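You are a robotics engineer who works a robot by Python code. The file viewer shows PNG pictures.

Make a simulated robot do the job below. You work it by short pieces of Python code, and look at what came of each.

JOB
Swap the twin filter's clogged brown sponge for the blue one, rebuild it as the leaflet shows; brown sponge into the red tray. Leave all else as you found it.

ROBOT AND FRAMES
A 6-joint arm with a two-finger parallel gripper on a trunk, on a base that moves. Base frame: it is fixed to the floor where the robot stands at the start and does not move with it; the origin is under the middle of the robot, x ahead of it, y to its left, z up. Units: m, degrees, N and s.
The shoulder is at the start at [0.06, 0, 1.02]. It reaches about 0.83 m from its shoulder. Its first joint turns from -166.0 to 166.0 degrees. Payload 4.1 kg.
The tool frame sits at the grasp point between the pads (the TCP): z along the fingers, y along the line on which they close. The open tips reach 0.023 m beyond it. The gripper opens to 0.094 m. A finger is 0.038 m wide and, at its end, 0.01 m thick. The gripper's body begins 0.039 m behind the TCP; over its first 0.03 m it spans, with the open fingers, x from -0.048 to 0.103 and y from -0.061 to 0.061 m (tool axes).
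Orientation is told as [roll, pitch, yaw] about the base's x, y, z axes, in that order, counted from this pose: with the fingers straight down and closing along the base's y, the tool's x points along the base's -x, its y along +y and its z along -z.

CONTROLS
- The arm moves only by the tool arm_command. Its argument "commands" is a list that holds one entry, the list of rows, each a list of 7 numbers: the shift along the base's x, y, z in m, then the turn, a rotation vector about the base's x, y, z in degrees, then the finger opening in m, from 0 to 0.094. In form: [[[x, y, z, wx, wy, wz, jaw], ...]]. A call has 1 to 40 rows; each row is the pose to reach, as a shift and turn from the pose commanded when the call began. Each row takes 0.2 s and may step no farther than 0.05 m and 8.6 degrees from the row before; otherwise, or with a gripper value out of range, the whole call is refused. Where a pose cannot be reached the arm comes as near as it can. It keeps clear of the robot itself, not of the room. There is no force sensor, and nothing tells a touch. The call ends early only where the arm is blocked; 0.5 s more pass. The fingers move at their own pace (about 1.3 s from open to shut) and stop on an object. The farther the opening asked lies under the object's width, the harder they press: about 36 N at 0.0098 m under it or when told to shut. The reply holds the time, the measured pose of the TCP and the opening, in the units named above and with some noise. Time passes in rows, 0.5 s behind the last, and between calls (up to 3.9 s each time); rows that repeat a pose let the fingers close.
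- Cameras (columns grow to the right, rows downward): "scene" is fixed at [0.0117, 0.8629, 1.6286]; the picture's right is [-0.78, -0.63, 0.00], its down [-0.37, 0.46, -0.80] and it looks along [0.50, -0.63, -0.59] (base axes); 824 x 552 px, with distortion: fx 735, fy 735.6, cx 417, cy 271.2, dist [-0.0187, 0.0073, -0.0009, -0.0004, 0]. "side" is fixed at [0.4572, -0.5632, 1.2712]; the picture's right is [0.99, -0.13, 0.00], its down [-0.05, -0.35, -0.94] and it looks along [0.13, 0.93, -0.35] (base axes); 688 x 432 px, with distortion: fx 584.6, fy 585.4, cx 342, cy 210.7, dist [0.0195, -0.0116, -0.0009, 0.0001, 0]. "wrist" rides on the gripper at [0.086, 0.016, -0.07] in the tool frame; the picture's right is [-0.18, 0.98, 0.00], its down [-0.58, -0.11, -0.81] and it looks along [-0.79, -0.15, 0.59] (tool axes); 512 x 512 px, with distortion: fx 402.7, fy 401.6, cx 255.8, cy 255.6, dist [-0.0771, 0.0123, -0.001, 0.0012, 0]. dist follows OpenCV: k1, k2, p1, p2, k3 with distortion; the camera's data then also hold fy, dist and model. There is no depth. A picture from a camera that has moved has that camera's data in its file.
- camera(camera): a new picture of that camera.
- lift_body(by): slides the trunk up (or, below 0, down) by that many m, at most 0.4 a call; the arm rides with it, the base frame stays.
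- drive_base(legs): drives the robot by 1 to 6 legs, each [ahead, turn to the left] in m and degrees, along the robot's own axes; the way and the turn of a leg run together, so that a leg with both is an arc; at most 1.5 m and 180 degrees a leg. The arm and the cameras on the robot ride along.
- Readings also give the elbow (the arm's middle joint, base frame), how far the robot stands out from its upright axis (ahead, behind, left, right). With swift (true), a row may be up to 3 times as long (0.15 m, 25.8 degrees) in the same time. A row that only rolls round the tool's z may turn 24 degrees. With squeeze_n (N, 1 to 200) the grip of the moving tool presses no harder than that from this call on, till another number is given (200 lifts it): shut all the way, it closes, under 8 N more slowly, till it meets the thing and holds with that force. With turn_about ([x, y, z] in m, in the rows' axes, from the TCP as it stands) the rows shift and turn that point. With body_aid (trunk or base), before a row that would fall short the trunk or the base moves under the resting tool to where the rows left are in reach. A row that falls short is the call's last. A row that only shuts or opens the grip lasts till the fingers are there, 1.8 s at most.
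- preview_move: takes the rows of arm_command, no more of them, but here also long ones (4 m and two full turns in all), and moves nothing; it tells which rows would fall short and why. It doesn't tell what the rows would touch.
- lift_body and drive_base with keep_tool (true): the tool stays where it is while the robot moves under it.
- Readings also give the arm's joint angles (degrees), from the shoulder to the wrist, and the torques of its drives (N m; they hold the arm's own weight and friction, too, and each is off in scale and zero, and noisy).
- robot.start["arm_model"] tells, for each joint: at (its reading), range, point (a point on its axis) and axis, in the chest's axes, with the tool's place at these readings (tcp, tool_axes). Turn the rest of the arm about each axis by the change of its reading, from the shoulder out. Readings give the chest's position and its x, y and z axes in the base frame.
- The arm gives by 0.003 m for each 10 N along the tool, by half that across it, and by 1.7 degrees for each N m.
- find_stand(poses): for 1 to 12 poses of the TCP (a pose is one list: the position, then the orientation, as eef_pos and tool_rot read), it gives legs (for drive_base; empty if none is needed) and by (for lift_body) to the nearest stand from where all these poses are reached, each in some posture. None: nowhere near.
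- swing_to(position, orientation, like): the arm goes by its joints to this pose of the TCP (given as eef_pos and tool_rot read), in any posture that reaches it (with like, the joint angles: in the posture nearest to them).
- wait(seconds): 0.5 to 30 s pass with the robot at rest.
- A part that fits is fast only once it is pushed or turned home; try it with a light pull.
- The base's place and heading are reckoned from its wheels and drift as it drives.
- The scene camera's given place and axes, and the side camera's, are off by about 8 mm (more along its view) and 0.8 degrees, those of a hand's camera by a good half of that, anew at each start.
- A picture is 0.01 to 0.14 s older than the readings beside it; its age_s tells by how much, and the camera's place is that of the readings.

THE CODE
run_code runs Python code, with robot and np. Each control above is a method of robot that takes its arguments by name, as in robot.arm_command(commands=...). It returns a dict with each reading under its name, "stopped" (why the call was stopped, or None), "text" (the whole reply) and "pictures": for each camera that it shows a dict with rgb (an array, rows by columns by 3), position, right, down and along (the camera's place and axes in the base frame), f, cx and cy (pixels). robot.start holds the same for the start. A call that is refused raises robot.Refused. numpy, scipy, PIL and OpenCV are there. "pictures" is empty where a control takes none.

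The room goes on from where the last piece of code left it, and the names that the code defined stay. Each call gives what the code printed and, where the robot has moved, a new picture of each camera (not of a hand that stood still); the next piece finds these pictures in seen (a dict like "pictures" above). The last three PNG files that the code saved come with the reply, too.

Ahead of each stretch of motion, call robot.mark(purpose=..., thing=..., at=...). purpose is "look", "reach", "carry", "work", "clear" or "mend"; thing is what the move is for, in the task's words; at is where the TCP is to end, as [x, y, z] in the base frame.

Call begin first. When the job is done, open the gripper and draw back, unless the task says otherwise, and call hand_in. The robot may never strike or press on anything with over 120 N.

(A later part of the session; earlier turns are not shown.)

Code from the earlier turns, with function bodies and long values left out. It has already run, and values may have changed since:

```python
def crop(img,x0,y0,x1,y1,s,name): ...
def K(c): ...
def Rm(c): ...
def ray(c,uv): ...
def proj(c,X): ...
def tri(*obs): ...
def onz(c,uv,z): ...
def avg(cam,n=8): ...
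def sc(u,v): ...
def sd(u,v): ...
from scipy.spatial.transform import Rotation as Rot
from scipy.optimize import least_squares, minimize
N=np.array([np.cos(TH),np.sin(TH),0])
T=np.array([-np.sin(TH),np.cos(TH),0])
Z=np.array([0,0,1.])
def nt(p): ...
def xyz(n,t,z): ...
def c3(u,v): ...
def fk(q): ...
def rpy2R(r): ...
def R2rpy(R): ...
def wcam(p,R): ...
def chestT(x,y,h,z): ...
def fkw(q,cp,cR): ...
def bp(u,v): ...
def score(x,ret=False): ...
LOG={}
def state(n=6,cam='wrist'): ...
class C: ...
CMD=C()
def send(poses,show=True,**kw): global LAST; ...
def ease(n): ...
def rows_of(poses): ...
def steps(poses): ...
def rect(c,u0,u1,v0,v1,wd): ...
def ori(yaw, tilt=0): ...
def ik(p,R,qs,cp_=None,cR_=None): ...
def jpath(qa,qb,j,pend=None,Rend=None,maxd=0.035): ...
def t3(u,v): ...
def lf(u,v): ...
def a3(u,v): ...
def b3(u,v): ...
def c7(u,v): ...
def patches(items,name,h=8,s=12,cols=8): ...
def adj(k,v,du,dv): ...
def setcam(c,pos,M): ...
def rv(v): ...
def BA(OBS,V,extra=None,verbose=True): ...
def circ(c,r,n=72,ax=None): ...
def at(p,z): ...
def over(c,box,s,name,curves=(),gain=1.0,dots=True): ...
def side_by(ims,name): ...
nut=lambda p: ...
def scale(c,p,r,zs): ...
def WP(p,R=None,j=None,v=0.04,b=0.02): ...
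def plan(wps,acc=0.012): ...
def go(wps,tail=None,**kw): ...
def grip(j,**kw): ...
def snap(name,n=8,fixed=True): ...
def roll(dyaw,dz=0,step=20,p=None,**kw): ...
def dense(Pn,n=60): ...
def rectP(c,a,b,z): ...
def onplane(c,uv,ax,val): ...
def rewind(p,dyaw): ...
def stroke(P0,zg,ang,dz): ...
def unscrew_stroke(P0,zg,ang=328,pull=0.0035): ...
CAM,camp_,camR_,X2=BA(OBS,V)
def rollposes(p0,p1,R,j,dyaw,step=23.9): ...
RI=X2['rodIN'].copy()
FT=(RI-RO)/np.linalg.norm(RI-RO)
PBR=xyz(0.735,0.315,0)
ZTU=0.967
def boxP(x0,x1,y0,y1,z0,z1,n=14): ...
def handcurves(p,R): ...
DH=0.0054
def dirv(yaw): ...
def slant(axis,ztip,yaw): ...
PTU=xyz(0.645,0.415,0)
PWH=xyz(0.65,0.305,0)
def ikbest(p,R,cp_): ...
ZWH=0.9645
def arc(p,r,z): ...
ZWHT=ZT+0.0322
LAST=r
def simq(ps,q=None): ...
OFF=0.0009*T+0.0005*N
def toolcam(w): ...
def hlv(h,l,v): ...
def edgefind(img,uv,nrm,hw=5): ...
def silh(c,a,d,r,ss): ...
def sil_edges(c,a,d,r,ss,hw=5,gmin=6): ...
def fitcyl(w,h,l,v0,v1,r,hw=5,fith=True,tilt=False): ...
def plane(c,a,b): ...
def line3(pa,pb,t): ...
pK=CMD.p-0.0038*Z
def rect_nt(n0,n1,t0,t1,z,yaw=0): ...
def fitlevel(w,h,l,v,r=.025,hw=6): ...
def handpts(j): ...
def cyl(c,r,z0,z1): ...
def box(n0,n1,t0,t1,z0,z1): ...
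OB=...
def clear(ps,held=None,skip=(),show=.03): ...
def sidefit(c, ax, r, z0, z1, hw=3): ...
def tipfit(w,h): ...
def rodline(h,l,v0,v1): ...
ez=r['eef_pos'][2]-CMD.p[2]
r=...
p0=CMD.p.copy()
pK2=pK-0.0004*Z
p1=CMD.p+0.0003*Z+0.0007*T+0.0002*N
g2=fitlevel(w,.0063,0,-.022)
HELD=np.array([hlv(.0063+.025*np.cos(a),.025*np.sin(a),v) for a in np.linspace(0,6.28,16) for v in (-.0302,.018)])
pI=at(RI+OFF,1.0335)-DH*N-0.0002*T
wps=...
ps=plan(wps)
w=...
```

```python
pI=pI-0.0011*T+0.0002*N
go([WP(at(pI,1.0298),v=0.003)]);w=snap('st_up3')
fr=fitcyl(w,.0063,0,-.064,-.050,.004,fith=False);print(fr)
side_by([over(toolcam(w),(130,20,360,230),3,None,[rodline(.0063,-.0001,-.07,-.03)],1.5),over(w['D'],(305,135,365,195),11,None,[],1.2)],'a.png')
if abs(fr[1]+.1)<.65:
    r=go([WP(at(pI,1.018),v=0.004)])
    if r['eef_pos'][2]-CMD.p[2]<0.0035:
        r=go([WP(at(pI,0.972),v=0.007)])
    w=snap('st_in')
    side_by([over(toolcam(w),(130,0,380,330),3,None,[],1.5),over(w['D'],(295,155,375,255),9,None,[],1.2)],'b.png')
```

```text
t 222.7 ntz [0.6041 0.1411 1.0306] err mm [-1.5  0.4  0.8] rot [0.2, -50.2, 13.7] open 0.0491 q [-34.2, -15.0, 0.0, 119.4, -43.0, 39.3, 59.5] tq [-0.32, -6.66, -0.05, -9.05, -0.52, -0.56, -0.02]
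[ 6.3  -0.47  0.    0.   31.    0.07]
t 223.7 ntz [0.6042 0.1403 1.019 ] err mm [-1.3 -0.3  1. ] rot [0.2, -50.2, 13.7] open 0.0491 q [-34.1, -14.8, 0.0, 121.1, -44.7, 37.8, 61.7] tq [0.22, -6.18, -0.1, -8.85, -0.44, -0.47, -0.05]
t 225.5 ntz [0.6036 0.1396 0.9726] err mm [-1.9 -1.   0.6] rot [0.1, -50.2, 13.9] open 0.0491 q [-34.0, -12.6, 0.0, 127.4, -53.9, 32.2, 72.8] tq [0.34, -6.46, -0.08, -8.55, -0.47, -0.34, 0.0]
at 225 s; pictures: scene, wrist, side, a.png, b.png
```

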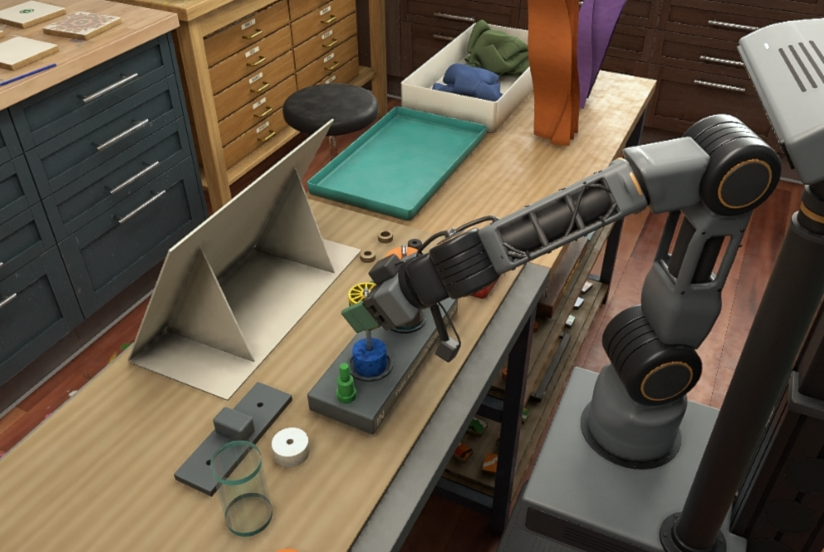

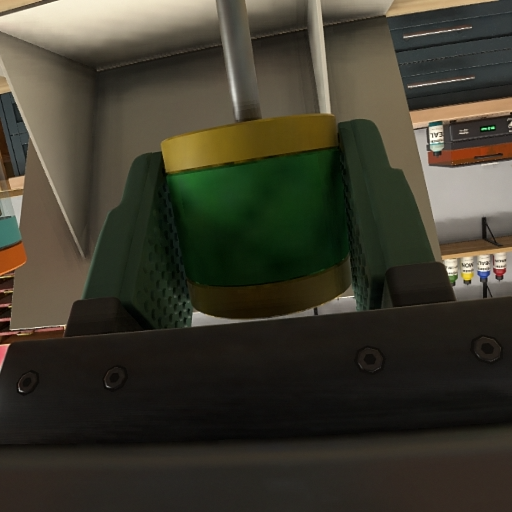

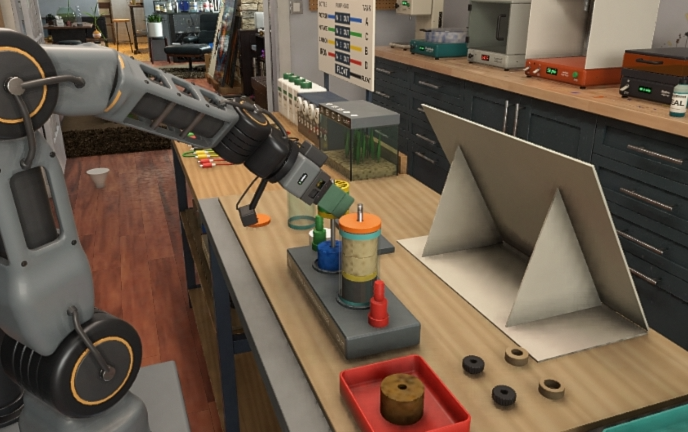

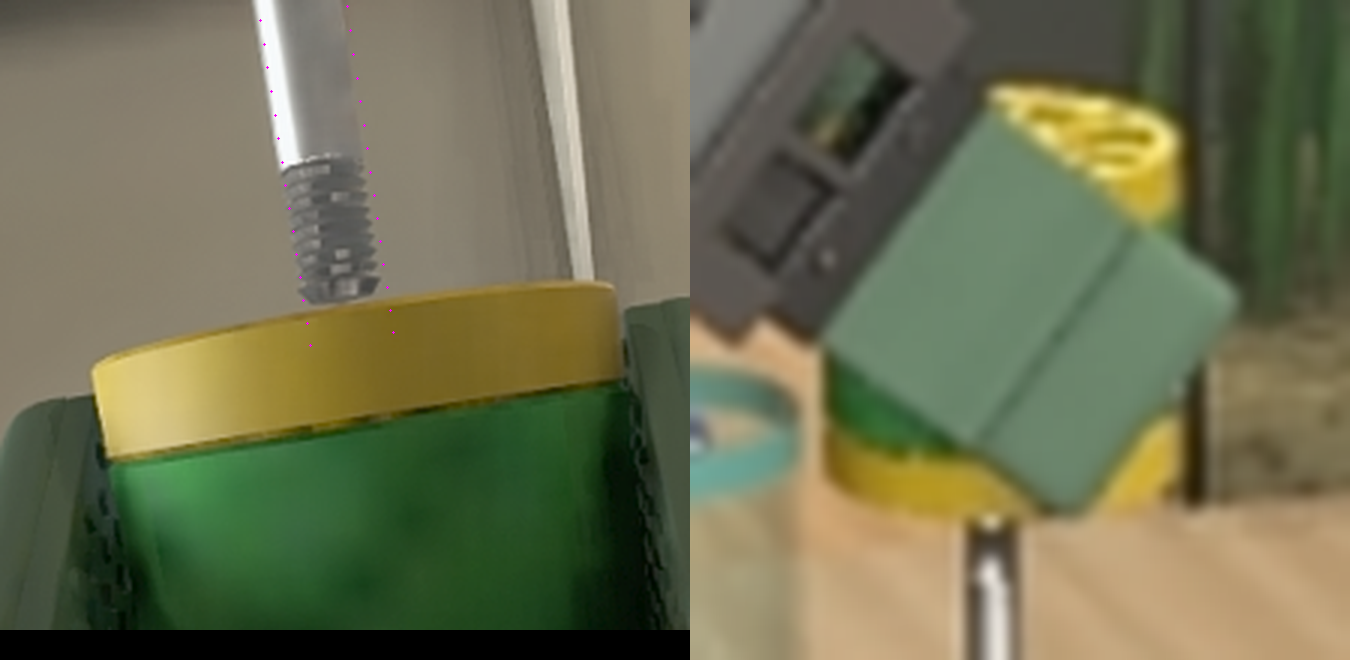

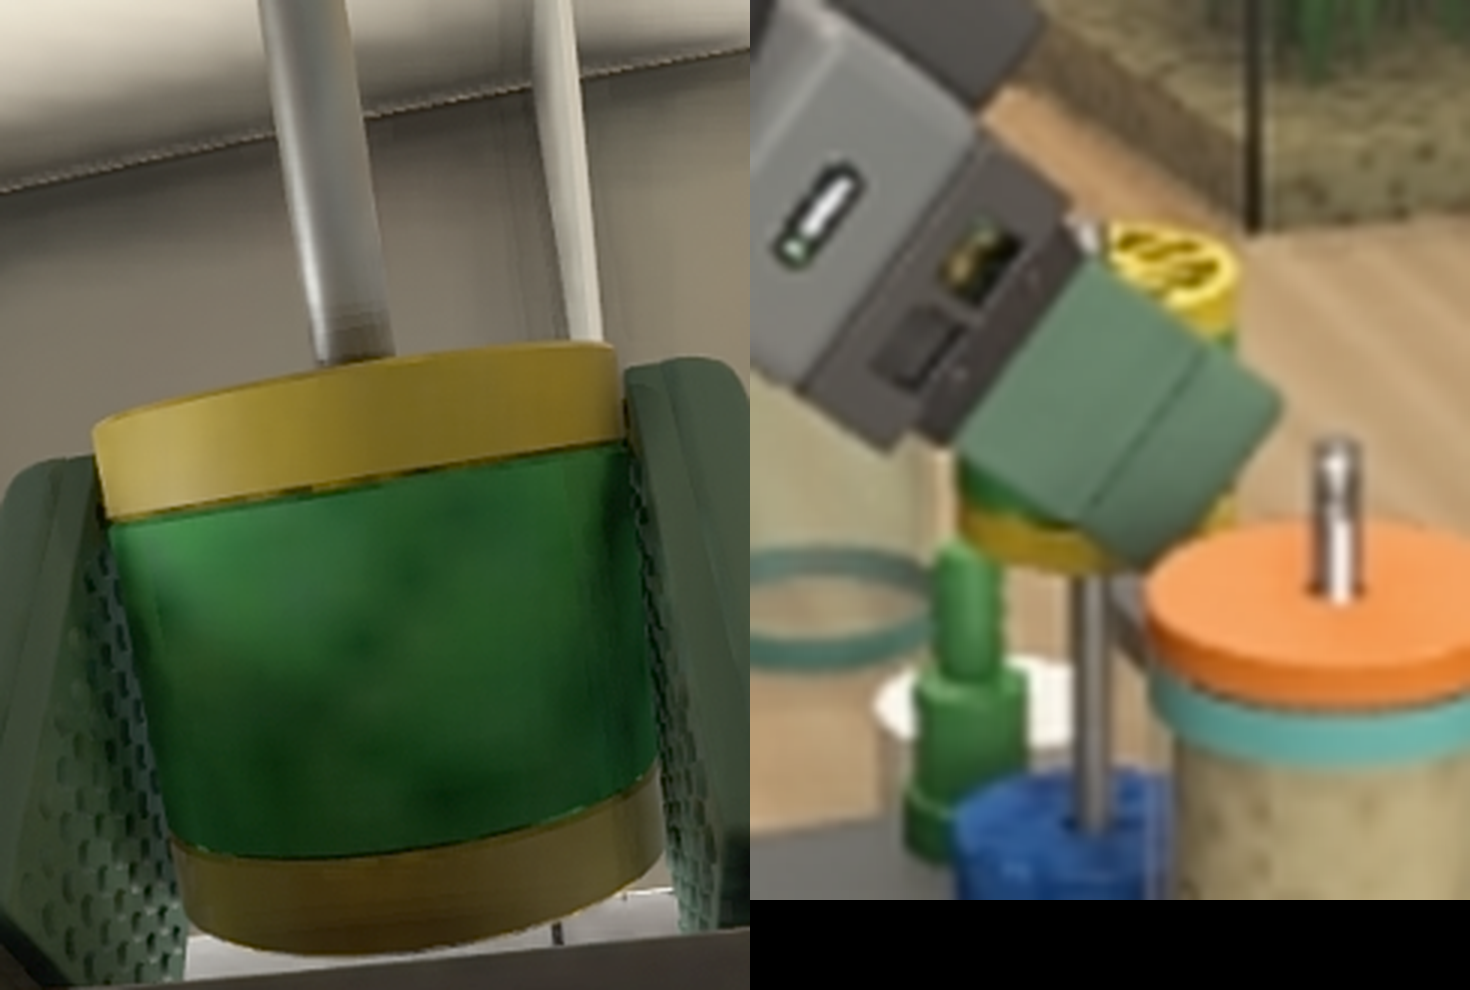

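```python
print(fitcyl(w,.0063,.001,-.064,-.04,.004,fith=False))
pI=pI+0.0009*T
go([WP(at(pI,0.925),v=0.012,b=0.003),WP(at(pI,0.9128),v=0.004)],tail=0.063)
w=snap('st_rel')
print('blue',fitcyl(w,.0063,0,-.058,-.034,.025),'grid',fitcyl(w,.0063,0,-.029,-.023,.025),'green',fitcyl(w,.0063,0,-.019,.004,.025),'top',fitcyl(w,.0063,0,.011,.016,.025))
side_by([over(LOG['st_pre2'],(100,0,400,330),2,None,[],1.5),over(w,(100,0,400,330),2,None,[],1.5)],'a.png')
```

```text
[ 6.3   0.66  0.    0.   32.    0.09]
t 227.7 ntz [0.6051 0.1416 0.9143] err mm [-0.4  0.1  1.5] rot [0.2, -50.1, 13.7] open 0.0633 q [-34.2, -7.5, 0.0, 133.4, -71.2, 27.2, 92.8] tq [0.27, -7.55, -0.17, -8.11, -0.33, 0.04, -0.05]
blue [ 5.93 -0.79 -0.   -0.   32.    0.03] grid [ 7.1  -0.2   0.    0.   32.    0.03] green [ 7.18 -0.23  0.    0.   32.    0.02] top [ 7.32 -0.25 -0.   -0.   32.    0.02]
at 228 s; pictures: scene, wrist, side, a.png
```

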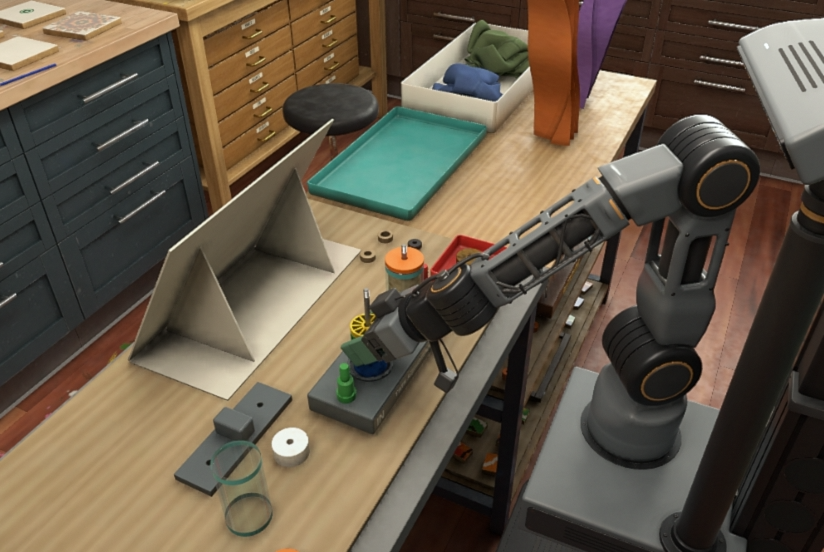

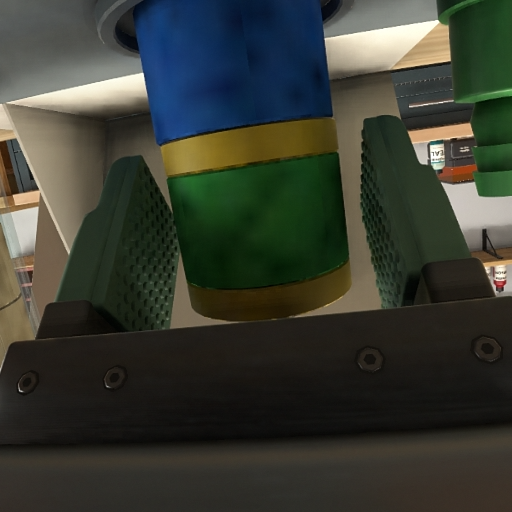

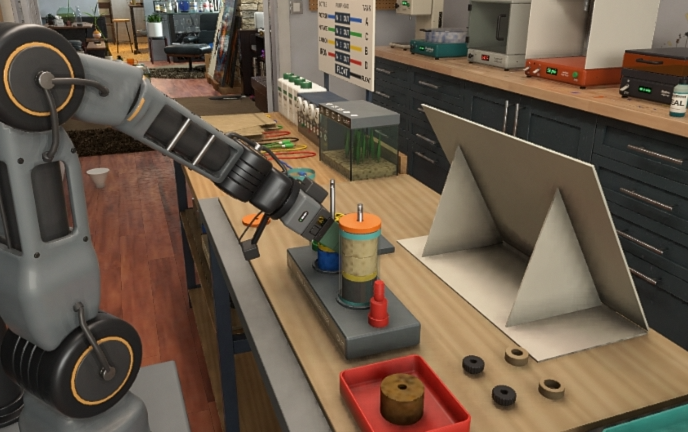

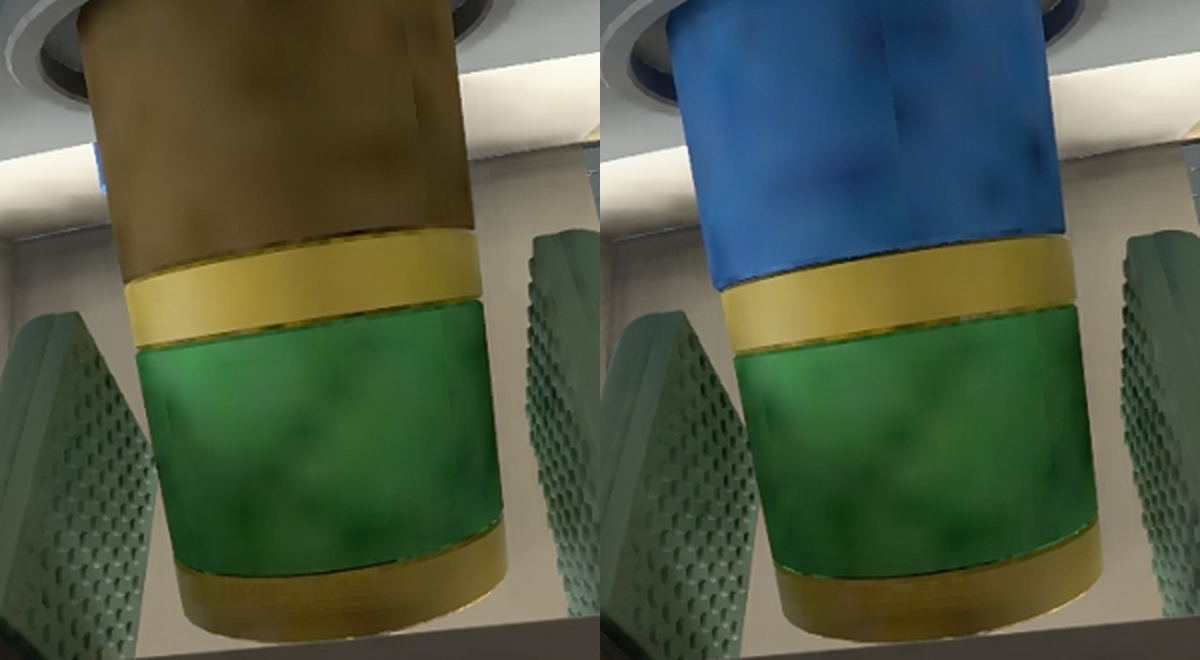

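```python
OB['blue']=cyl(RI,.025,.8,.932);p0=CMD.p.copy()
robot.mark(purpose='clear',thing='grids and green sponge',at=list(xyz(0.60,0.26,1.04)))
wps=[WP(p0-0.03*N+0.006*Z,v=0.012,b=0.005),WP(p0-0.065*N+0.03*Z,None,0.066,b=0.015),WP(xyz(0.535,0.20,1.02),ori(0,30),b=0.03),WP(xyz(0.62,0.28,1.02),ori(0))]
ps=plan(wps);clear(ps);t=robot.preview_move(commands=[rows_of(ps)])['text'];print(t)
send(ps)
robot.mark(purpose='reach',thing='white pad',at=list(at(PWH,ZWHT)))
r=robot.lift_body(by=0.275,keep_tool=True);LAST=r;print(nt(np.array(r['eef_pos'])),nt(CMD.p),r['chest position'],r['tool_rot'],r['stopped'])
cp=np.array([0.1700,0.0208,1.1555])
w=snap('high0')
patches([(k,w['rgb'],proj(w,X2[k])[0]) for k in ['green','gusL','footL','baseINfar']],'a.png',h=12,s=10,cols=4)
over(w,(200,0,512,200),4,'b.png',[circ(at(PWH,.8345),.025),circ(at(PWH,.8345),.0054,24),circ(at(PBR+.0579*FT,.823),.005,24),circ(at(PBR-.0579*FT,.823),.005,24)],1.0)
```

```text
rows 13 min [-45. -20.   0.  65. -71.  27.  38.] max [-34.  23.   0. 138.   0.  91.  93.] step [ 3.   8.4  0.  10.9 15.5  9.2 14.1]
{'rodI': (0.016, 0), 'green': (0.01, 1), 'blue': (0.006, 0)}
every row is in reach
t 230.7 ntz [0.6178 0.2796 1.0196] err mm [-2.2 -0.4 -0.4] rot [-0.4, 0.0, 13.9] open 0.0663 q [-37.8, 23.1, 0.0, 65.7, -0.2, 91.3, 37.8] tq [-0.06, -15.89, -0.12, -8.36, 0.04, 0.02, -0.01]
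[0.6186 0.2796 1.0194] [0.62 0.28 1.02] [0.1688, 0.0201, 1.1559] [-0.3, -0.1, 13.9] None
at 235 s; pictures: scene, wrist, side, a.png, b.png
```

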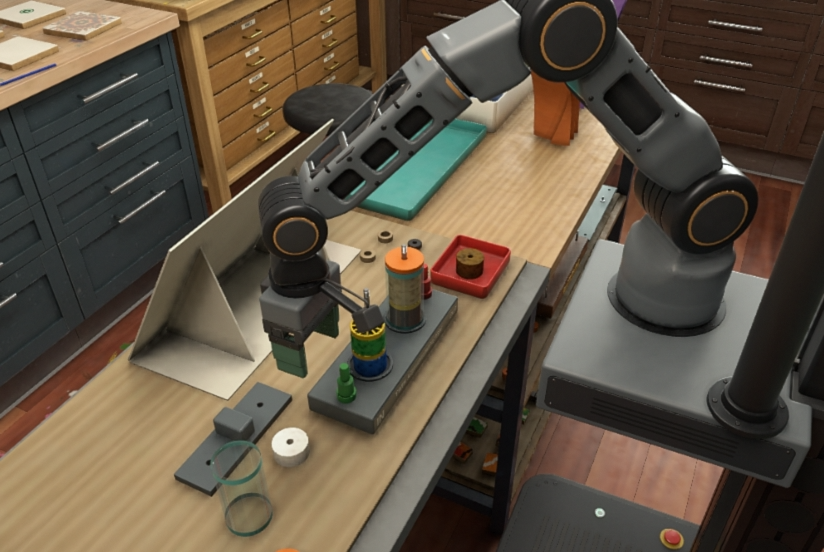

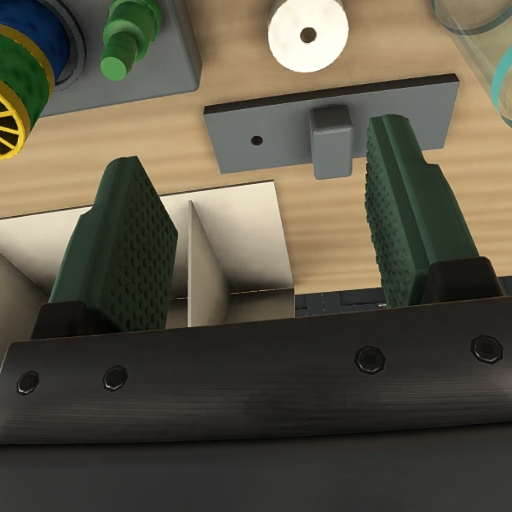

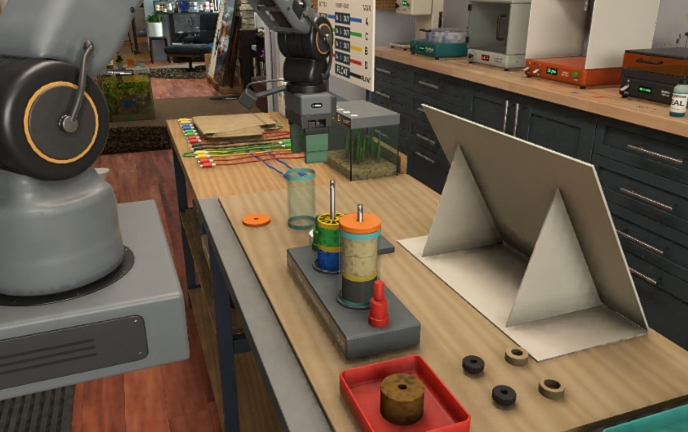

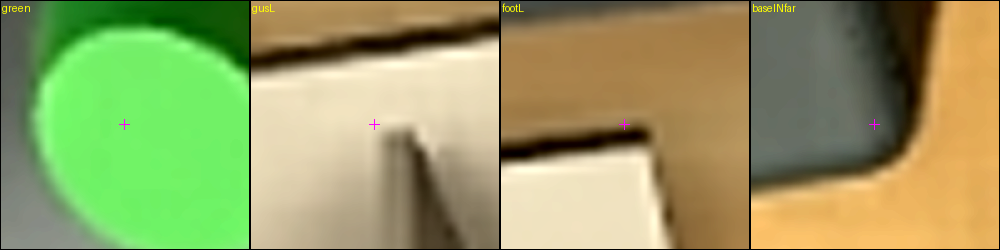

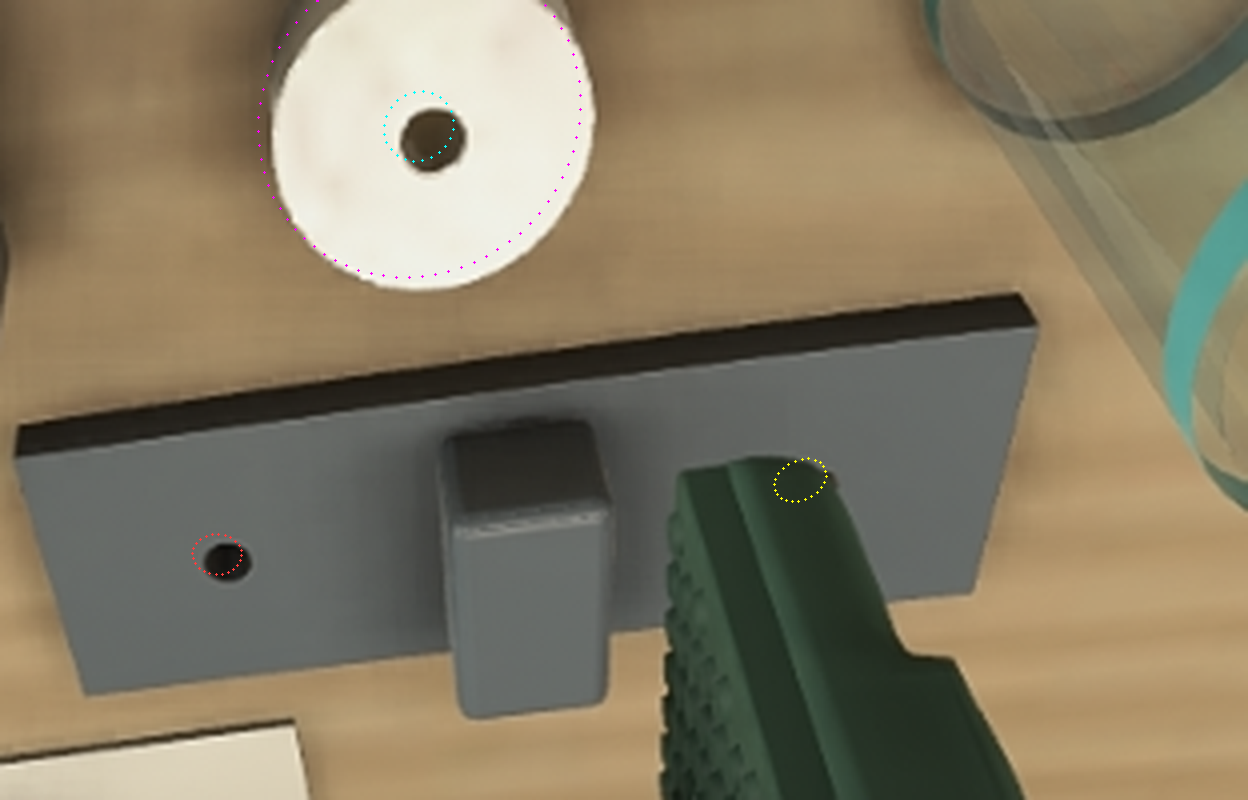

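```python
def fitcirc(w,c0,r,angs,hw=5,fitz=False,gmin=8):
    # circle square to the tool's z, in tool axes; angles from +x (the camera's side)
    c=toolcam(w);img=c['rgb'].astype(float);x=np.array(c0,float)
    for it in range(2):
        E=[]
        for a in np.radians(angs):
            e=np.array([np.cos(a),np.sin(a),0]);t_=np.array([-e[1],e[0],0]);u=proj(c,[x+r*e,x+r*e+1e-4*t_]);tn=u[1]-u[0];tn/=np.linalg.norm(tn)
            if (u[0]<2).any() or (u[0]>509).any(): continue
            q,g=edgefind(img,u[0],np.array([-tn[1],tn[0]]),hw if it==0 else 2.5)
            if g>gmin: E.append(q)
        ds=np.array([ray(c,e)[1] for e in E]);o=c['position']
        def f(y):
            Pn=o+ds*((y[2]-o[2])/ds[:,2])[:,None];return np.r_[(np.linalg.norm(Pn[:,:2]-y[:2],axis=1)-r)/1e-4,(y[2]-c0[2])/(1 if fitz else 1e-6)]
        s=least_squares(f,x,loss='cauchy',x_scale=1e-3);x=s.x
    return np.r_[x*1000,len(E),np.median(np.abs(s.fun[:-1]))*.1].round(2)
go([WP(at(PWH+0.001*N+.0005*T,0.93),b=0.03),WP(at(PWH+0.001*N+.0005*T,0.875),v=0.03,b=0.005),WP(at(PWH+0.001*N+.0005*T,ZWHT+0.001),v=0.012)])
w=snap('wh_pre2',fixed=False)
AW=np.r_[np.arange(-40,41,10),np.arange(120,241,10)]
for k in ('wh_pre','wh_up','wh_down','wh_pre2'): print(k,fitcirc(LOG[k],(0,0,.010),.025,np.arange(70,291,10),fitz=True,hw=7))
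side_by([over(LOG[k],(130,60,400,330),2,None,[],1.3) for k in ('wh_up','wh_down','wh_pre2')],'a.png')
```

```text
t 237.4 ntz [0.6489 0.3033 0.8447] err mm [-2.1 -2.2 -0.2] rot [-0.4, -0.1, 13.9] open 0.0663 q [-37.8, 63.1, 0.0, 78.6, -0.4, 38.4, 38.2] tq [0.53, -20.86, 0.01, -5.86, 0.08, -0.04, -0.06]
wh_pre [-0.12  0.12  9.51 21.    0.04]
wh_up [-2.08 -0.37 11.79 23.    0.06]
wh_down [-0.34  0.01  9.05 23.    0.1 ]
wh_pre2 [-1.28  0.34 10.97 23.    0.11]
at 237 s; pictures: scene, wrist, side, a.png
```

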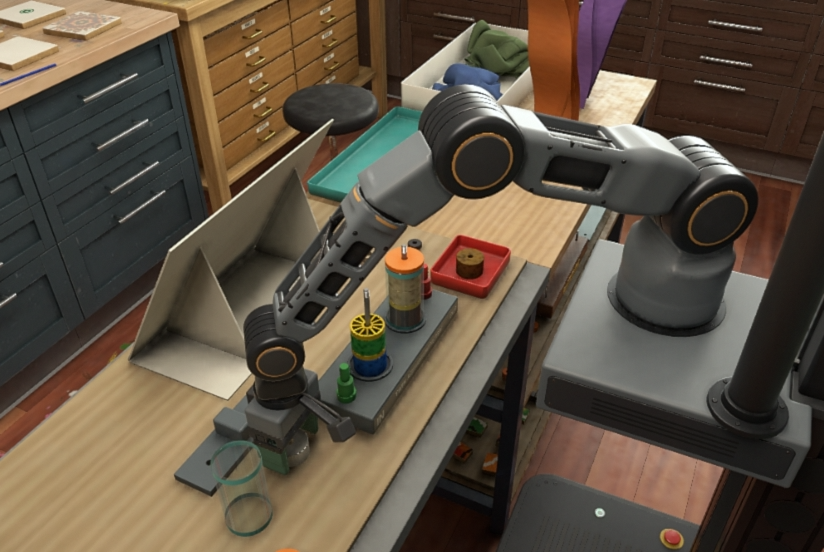

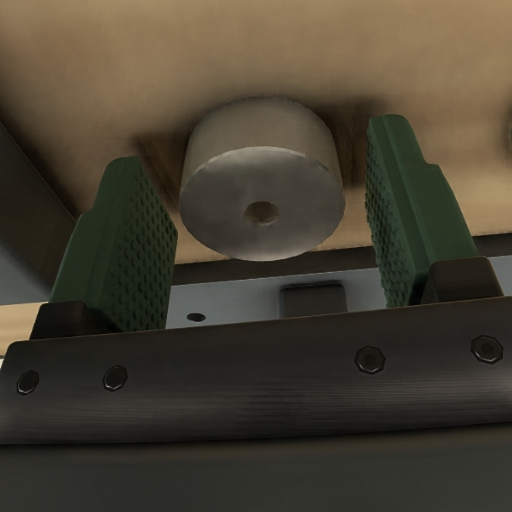

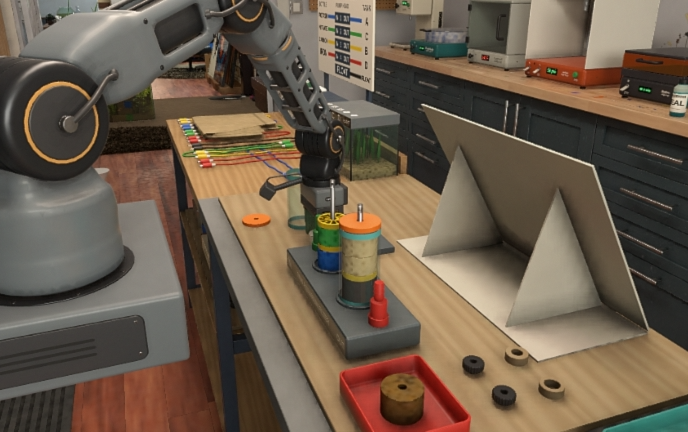

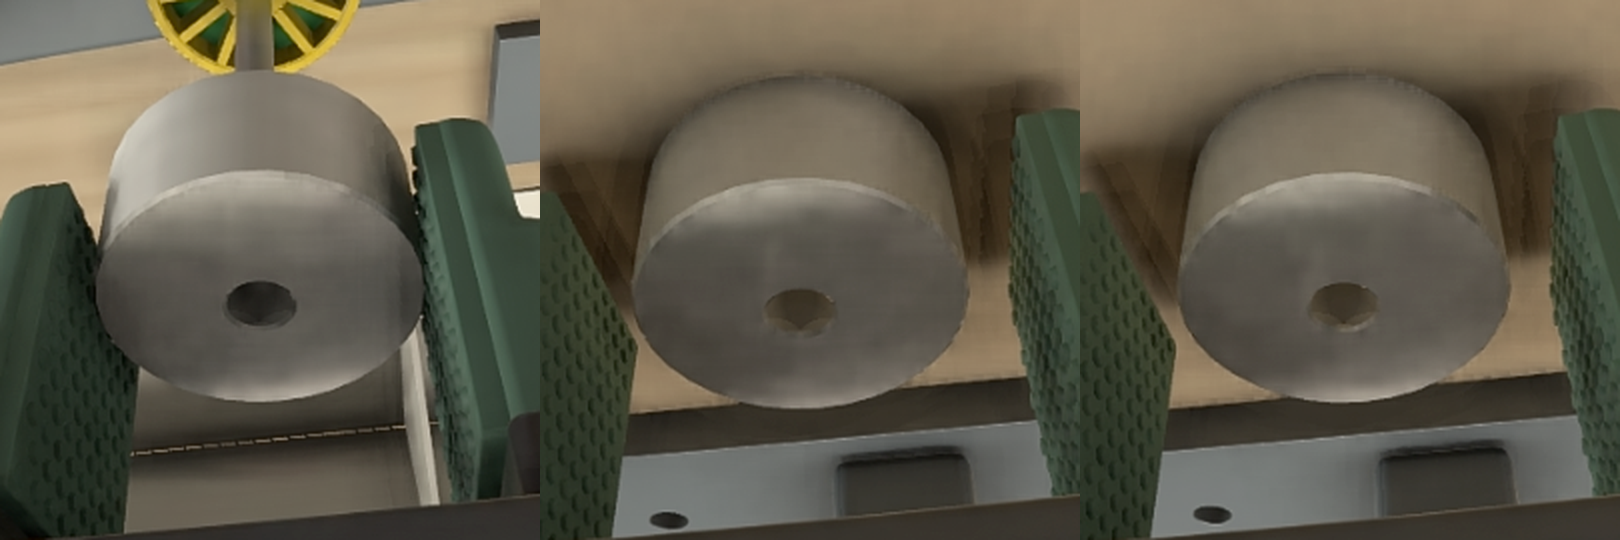

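```python
CMD.p=CMD.p+xyz(-.0013,-.0007,-.0008);CMD.R=rpy2R([-0.33,0,13.95])
grip(0.0,squeeze_n=15)
robot.mark(purpose='carry',thing='white pad',at=list(at(RI,ZWH)))
del OB['white']
HELD=np.array([(.025*np.cos(a),.025*np.sin(a),v) for a in np.linspace(0,6.28,16) for v in (.01,.033)])
wps=[WP(at(CMD.p,0.88),ori(0),v=0.015,b=0.005),WP(at(CMD.p,1.02),b=0.04),WP(at(RI,1.07),b=0.02),WP(at(RI,1.036),v=0.012)]
ps=plan(wps);clear(ps,HELD);send(ps)
w=snap('wh_up2',n=12)
side_by([over(LOG[k],(130,0,400,280),3,None,[circ(at(RI,.932),.025),circ(at(RI,.932),.004,24)],1.3) for k in ('wh_up','wh_up2')],'a.png')
side_by([over(LOG[k]['D'],(305,145,365,205),11,None,[],1.2) for k in ('wh_up','wh_up2')],'b.png')
```

```text
t 239.2 ntz [0.6511 0.3039 0.8466] err mm [ 1.4 -0.9  2.5] rot [-0.1, -0.1, 14.0] open 0.049 q [-37.7, 63.0, 0.0, 78.6, 0.1, 38.4, 37.7] tq [0.51, -20.46, -0.07, -5.71, 0.12, -0.04, -0.03]
rows 15 min [-38.  20.   0.  79.  -0.  38.  23.] max [-23.  63.   0. 113.   0.  53.  38.] step [3.3 5.8 0.  6.7 0.4 3.9 3.3]
{'table': (0.01, 0), 'rodI': (0.016, 14), 'bridge': (0.026, 2)}
t 242.7 ntz [0.6087 0.1397 1.0381] err mm [-1.5 -1.3  2.1] rot [0.3, -0.1, 14.0] open 0.049 q [-23.0, 22.2, 0.0, 113.5, 0.3, 44.0, 22.7] tq [0.17, -13.57, -0.03, -6.47, 0.08, -0.03, -0.02]
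at 243 s; pictures: scene, wrist, side, a.png, b.png
```

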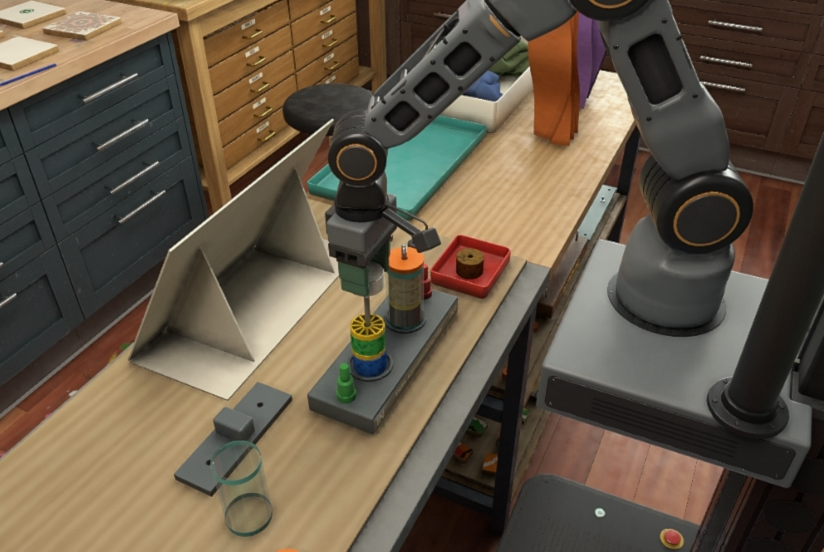

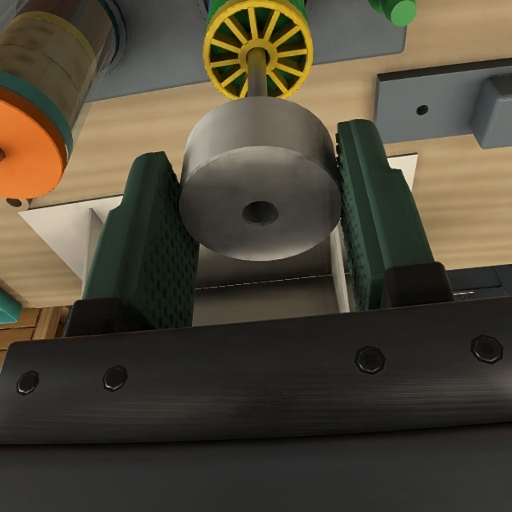

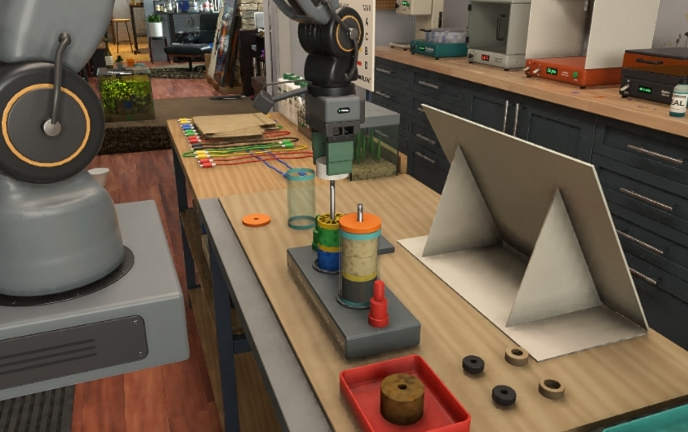

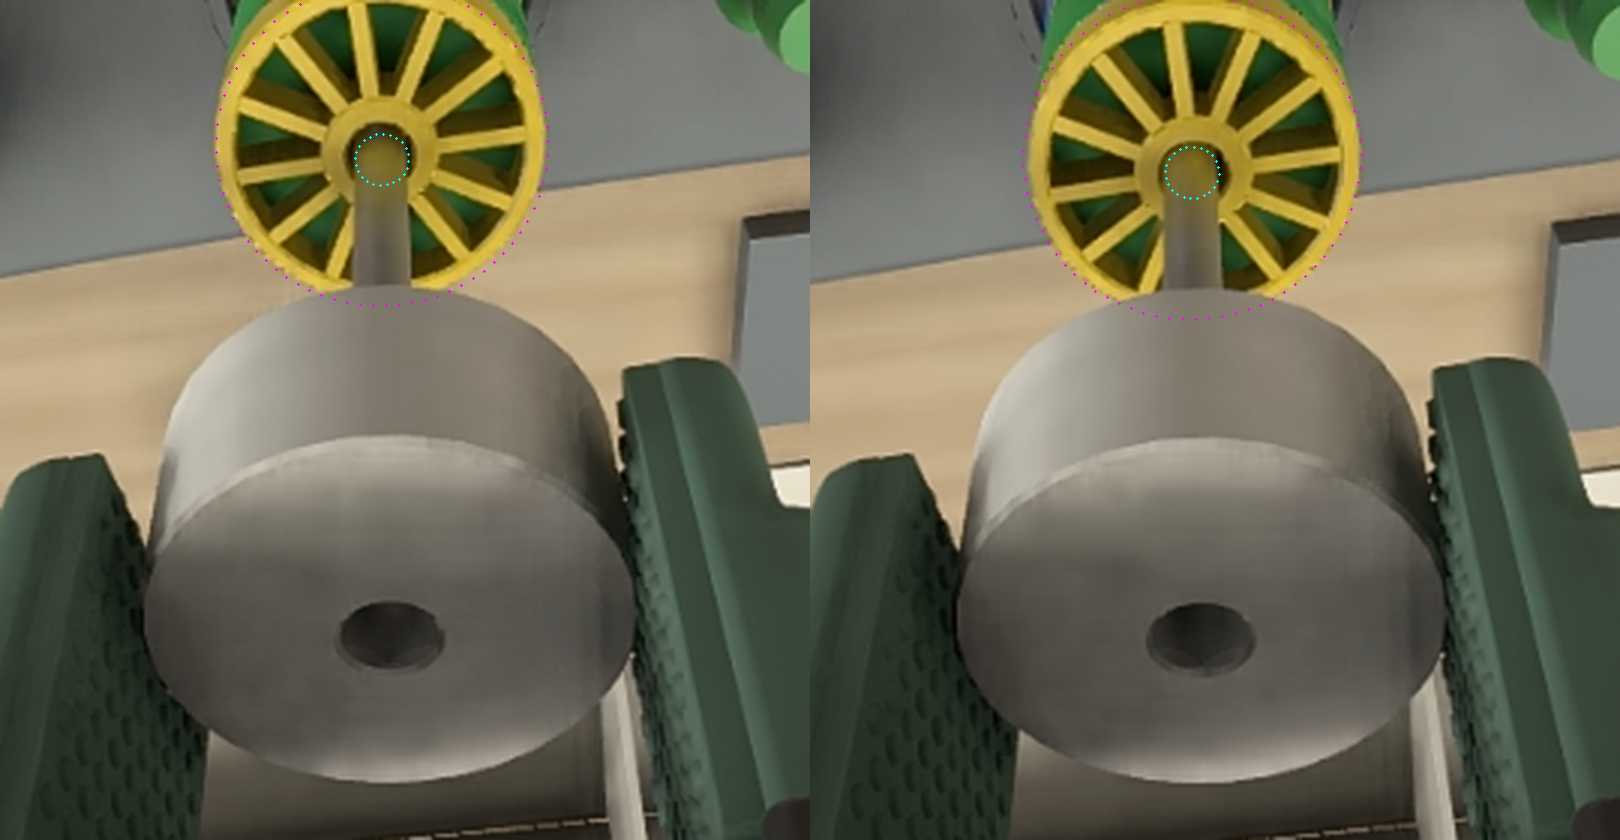

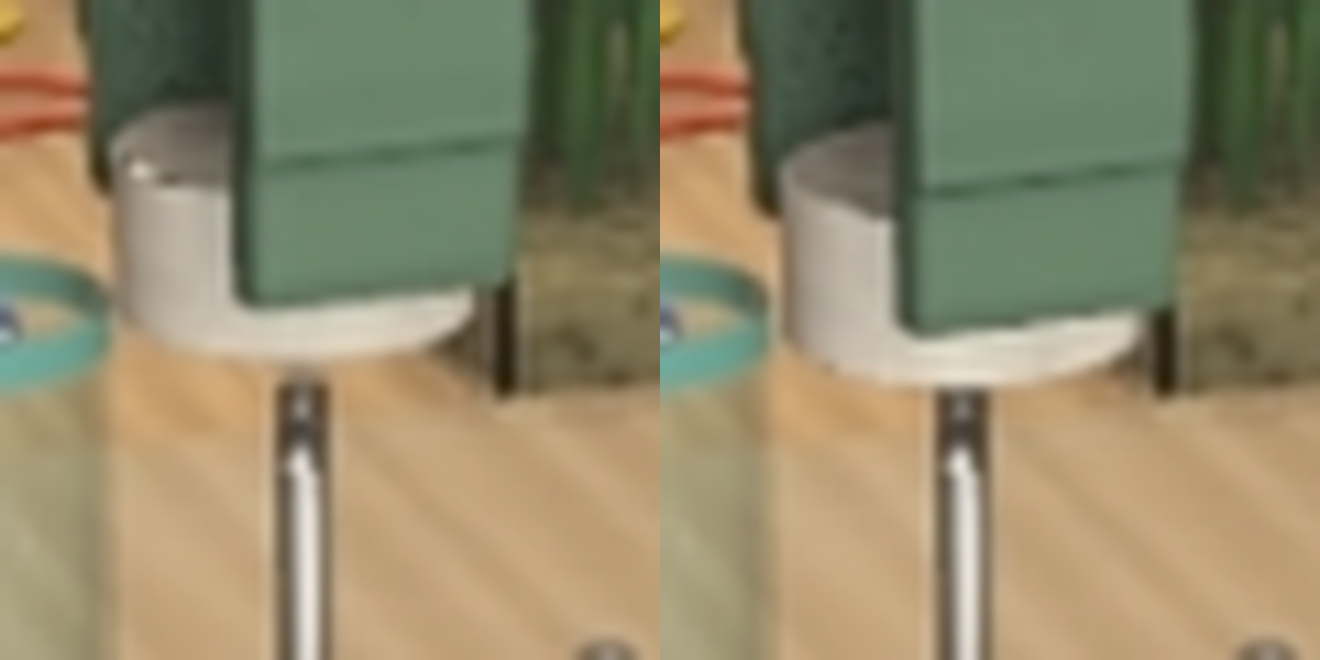

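```python
r=go([WP(at(RI,1.022),v=0.005)])
if r['eef_pos'][2]-CMD.p[2]<0.004:
    go([WP(at(RI,0.975),v=0.014,b=0.003),WP(at(RI,ZWH-0.0012),v=0.004)],tail=0.066)
    w=snap('wh_rel')
    side_by([over(LOG[k],(110,0,410,330),2,None,[],1.3) for k in ('wh_pre','wh_rel')],'a.png')
    OB['blue']=cyl(RI,.025,.8,.955)
    robot.mark(purpose='reach',thing='clear tube',at=list(at(PTU,0.931)))
    wps=[WP(at(RI,1.02),v=0.025,b=0.005),WP(at(RI,1.06),b=0.02),WP(xyz(0.635,0.36,1.04),ori(8),0.078,b=0.04),WP(at(PTU,1.0),ori(10),b=0.015),WP(at(PTU,0.9305),None,0.076,v=0.02)]
    ps=plan(wps);clear(ps);send(ps)
    w=snap('tube_pre2',fixed=False)
    side_by([over(LOG[k],(100,0,420,320),2,None,[],1.3) for k in ('tube_low','tube_pre2')],'b.png')
```

```text
t 243.6 ntz [0.6071 0.1398 1.024 ] err mm [-3.2 -1.2  2. ] rot [0.3, -0.1, 14.0] open 0.049 q [-23.0, 23.8, 0.0, 114.1, 0.3, 41.9, 22.8] tq [0.11, -14.47, 0.0, -6.12, 0.07, -0.04, -0.01]
t 245.7 ntz [0.6098 0.1415 0.9649] err mm [-0.4  0.5  1.6] rot [0.3, -0.1, 14.0] open 0.0658 q [-23.0, 31.8, 0.0, 114.3, 0.4, 33.7, 22.7] tq [0.41, -14.96, -0.12, -5.23, 0.12, 0.0, -0.06]
rows 16 min [-46.  21.   0.  58.   0.  34.  23.] max [-23.  65.   0. 114.   0.  63.  36.] step [4.  6.4 0.  8.9 0.4 4.6 2.7]
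{'rodI': (0.029, 0), 'blue': (0.008, 0), 'tube': (0.008, 14)}
t 249.7 ntz [0.6448 0.4151 0.932 ] err mm [-0.2  0.1  1.5] rot [0.2, 0.0, 24.0] open 0.0762 q [-46.4, 64.5, 0.0, 57.6, 0.2, 57.7, 36.5] tq [0.11, -22.45, -0.21, -7.18, 0.05, 0.08, 0.01]
at 250 s; pictures: scene, wrist, side, a.png, b.png
```

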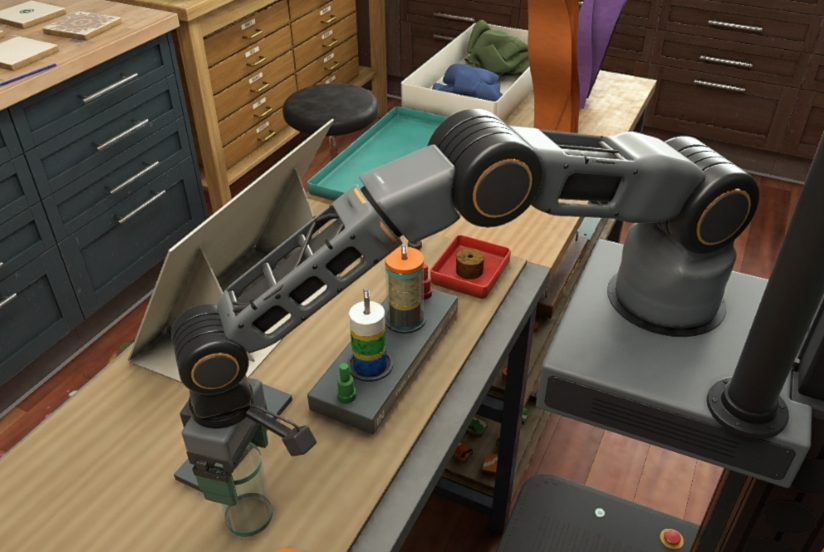

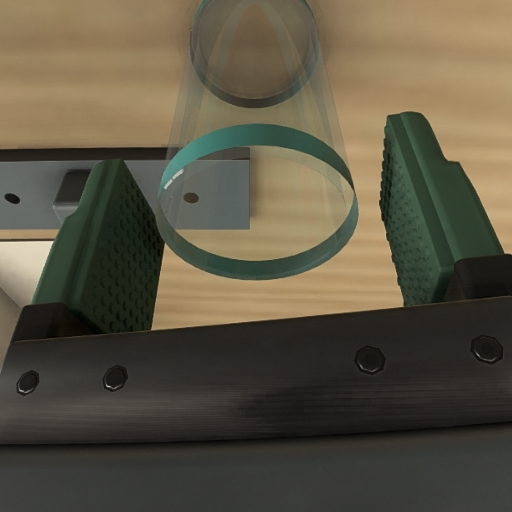

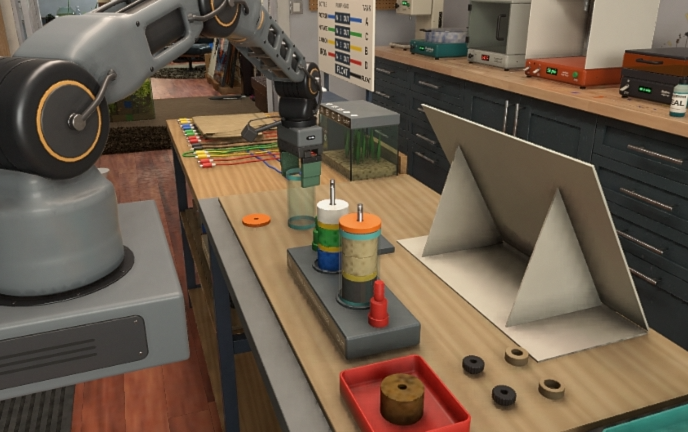

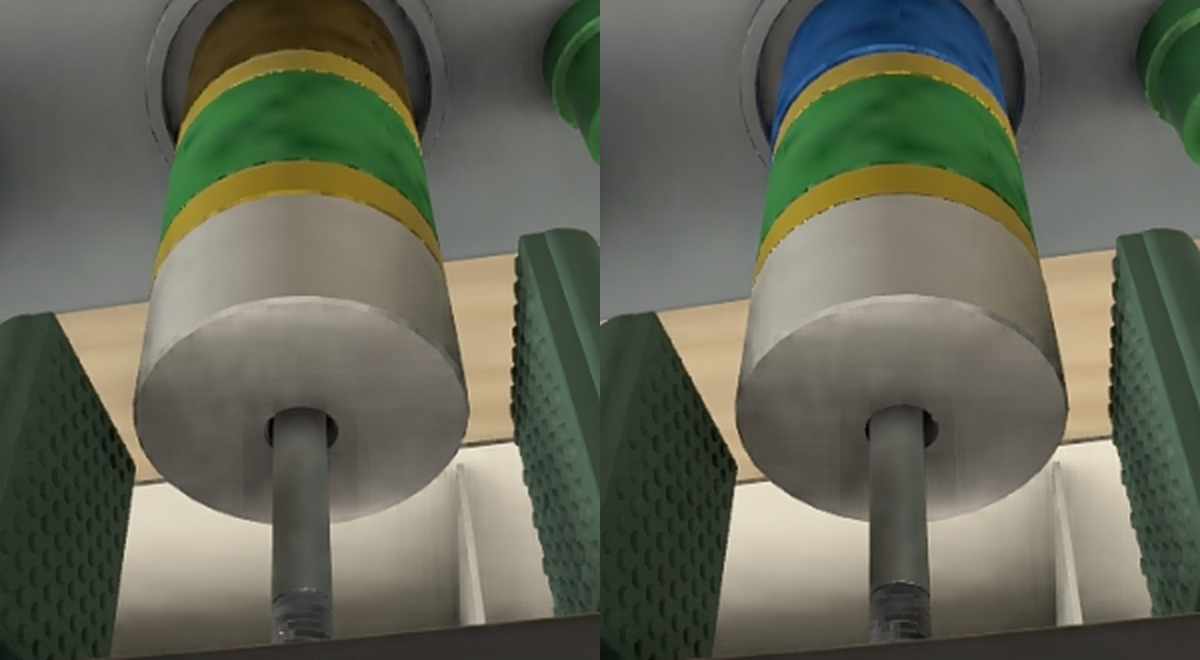

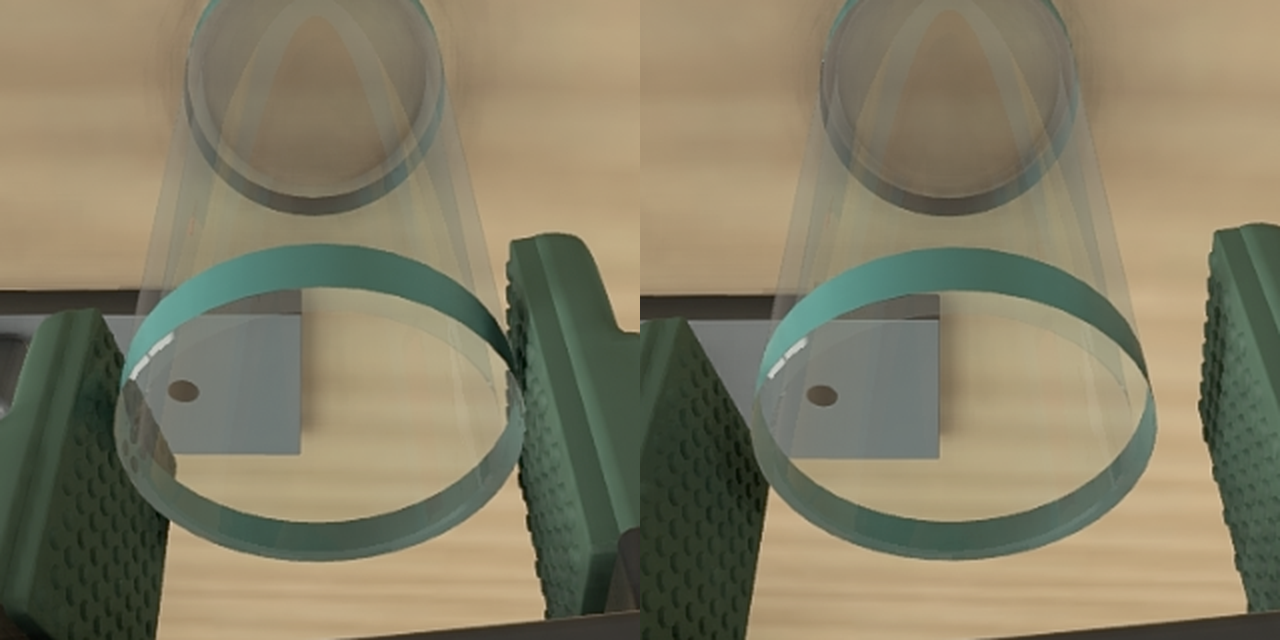

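```python
CMD.p=CMD.p+0.0006*Z;CMD.R=Rot.from_rotvec(np.radians(0.15)*N).as_matrix()@CMD.R
p1=CMD.p+0.001*dirv(10)-0.0007*dirv(100)-0.0008*Z
send([(p1,ori(10),0.07),(p1,ori(10),0.0)],squeeze_n=25)
del OB['tube']
robot.mark(purpose='carry',thing='clear tube',at=list(at(RI,ZTU)))
HELD=np.array([(.029*np.cos(a),.029*np.sin(a),v) for a in np.linspace(0,6.28,16) for v in (.01,.06,.119)])
wps=[WP(at(p1,0.96),v=0.012,b=0.005),WP(at(p1,1.06),b=0.04),WP(xyz(0.625,0.28,1.15),ori(5),b=0.04),WP(at(RI,1.15),ori(0),b=0.015),WP(at(RI,1.081),v=0.015)]
ps=plan(wps);clear(ps,HELD);print(robot.preview_move(commands=[rows_of(ps)])['text']);send(ps)
w=snap('tube_up2',n=12)
side_by([over(LOG[k],(130,0,400,300),3,None,[],1.3) for k in ('tube_up','tube_up2')],'a.png')
side_by([over(w['D'],(305,175,360,235),12,None,[],1.2),over(w['S'],(340,280,395,340),12,None,[],1.2)],'b.png')
```

```text
t 250.8 ntz [0.6461 0.4147 0.932 ] err mm [0.  0.2 1.7] rot [0.2, 0.1, 24.0] open 0.0588 q [-46.3, 64.7, 0.0, 57.3, 0.2, 57.9, 36.3] tq [-0.13, -22.53, 0.09, -7.0, 0.0, -0.02, 0.04]
rows 19 min [-46.  12.   0.  57.   0.  51.  23.] max [-23.  65.   0. 111.   0.  69.  36.] step [3.9 6.8 0.  7.6 0.2 3.4 2.5]
{'table': (0.009, 0), 'rodI': (0.025, 18), 'blue': (0.008, 18), 'bridge': (0.025, 0)}
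every row is in reach
t 255.0 ntz [0.6101 0.1416 1.0819] err mm [-0.1  0.6  0.9] rot [0.1, 0.0, 14.3] open 0.0583 q [-23.1, 17.6, 0.0, 111.4, 0.2, 51.0, 22.7] tq [0.13, -13.05, -0.12, -6.81, 0.05, -0.04, -0.01]
at 255 s; pictures: scene, wrist, side, a.png, b.png
```

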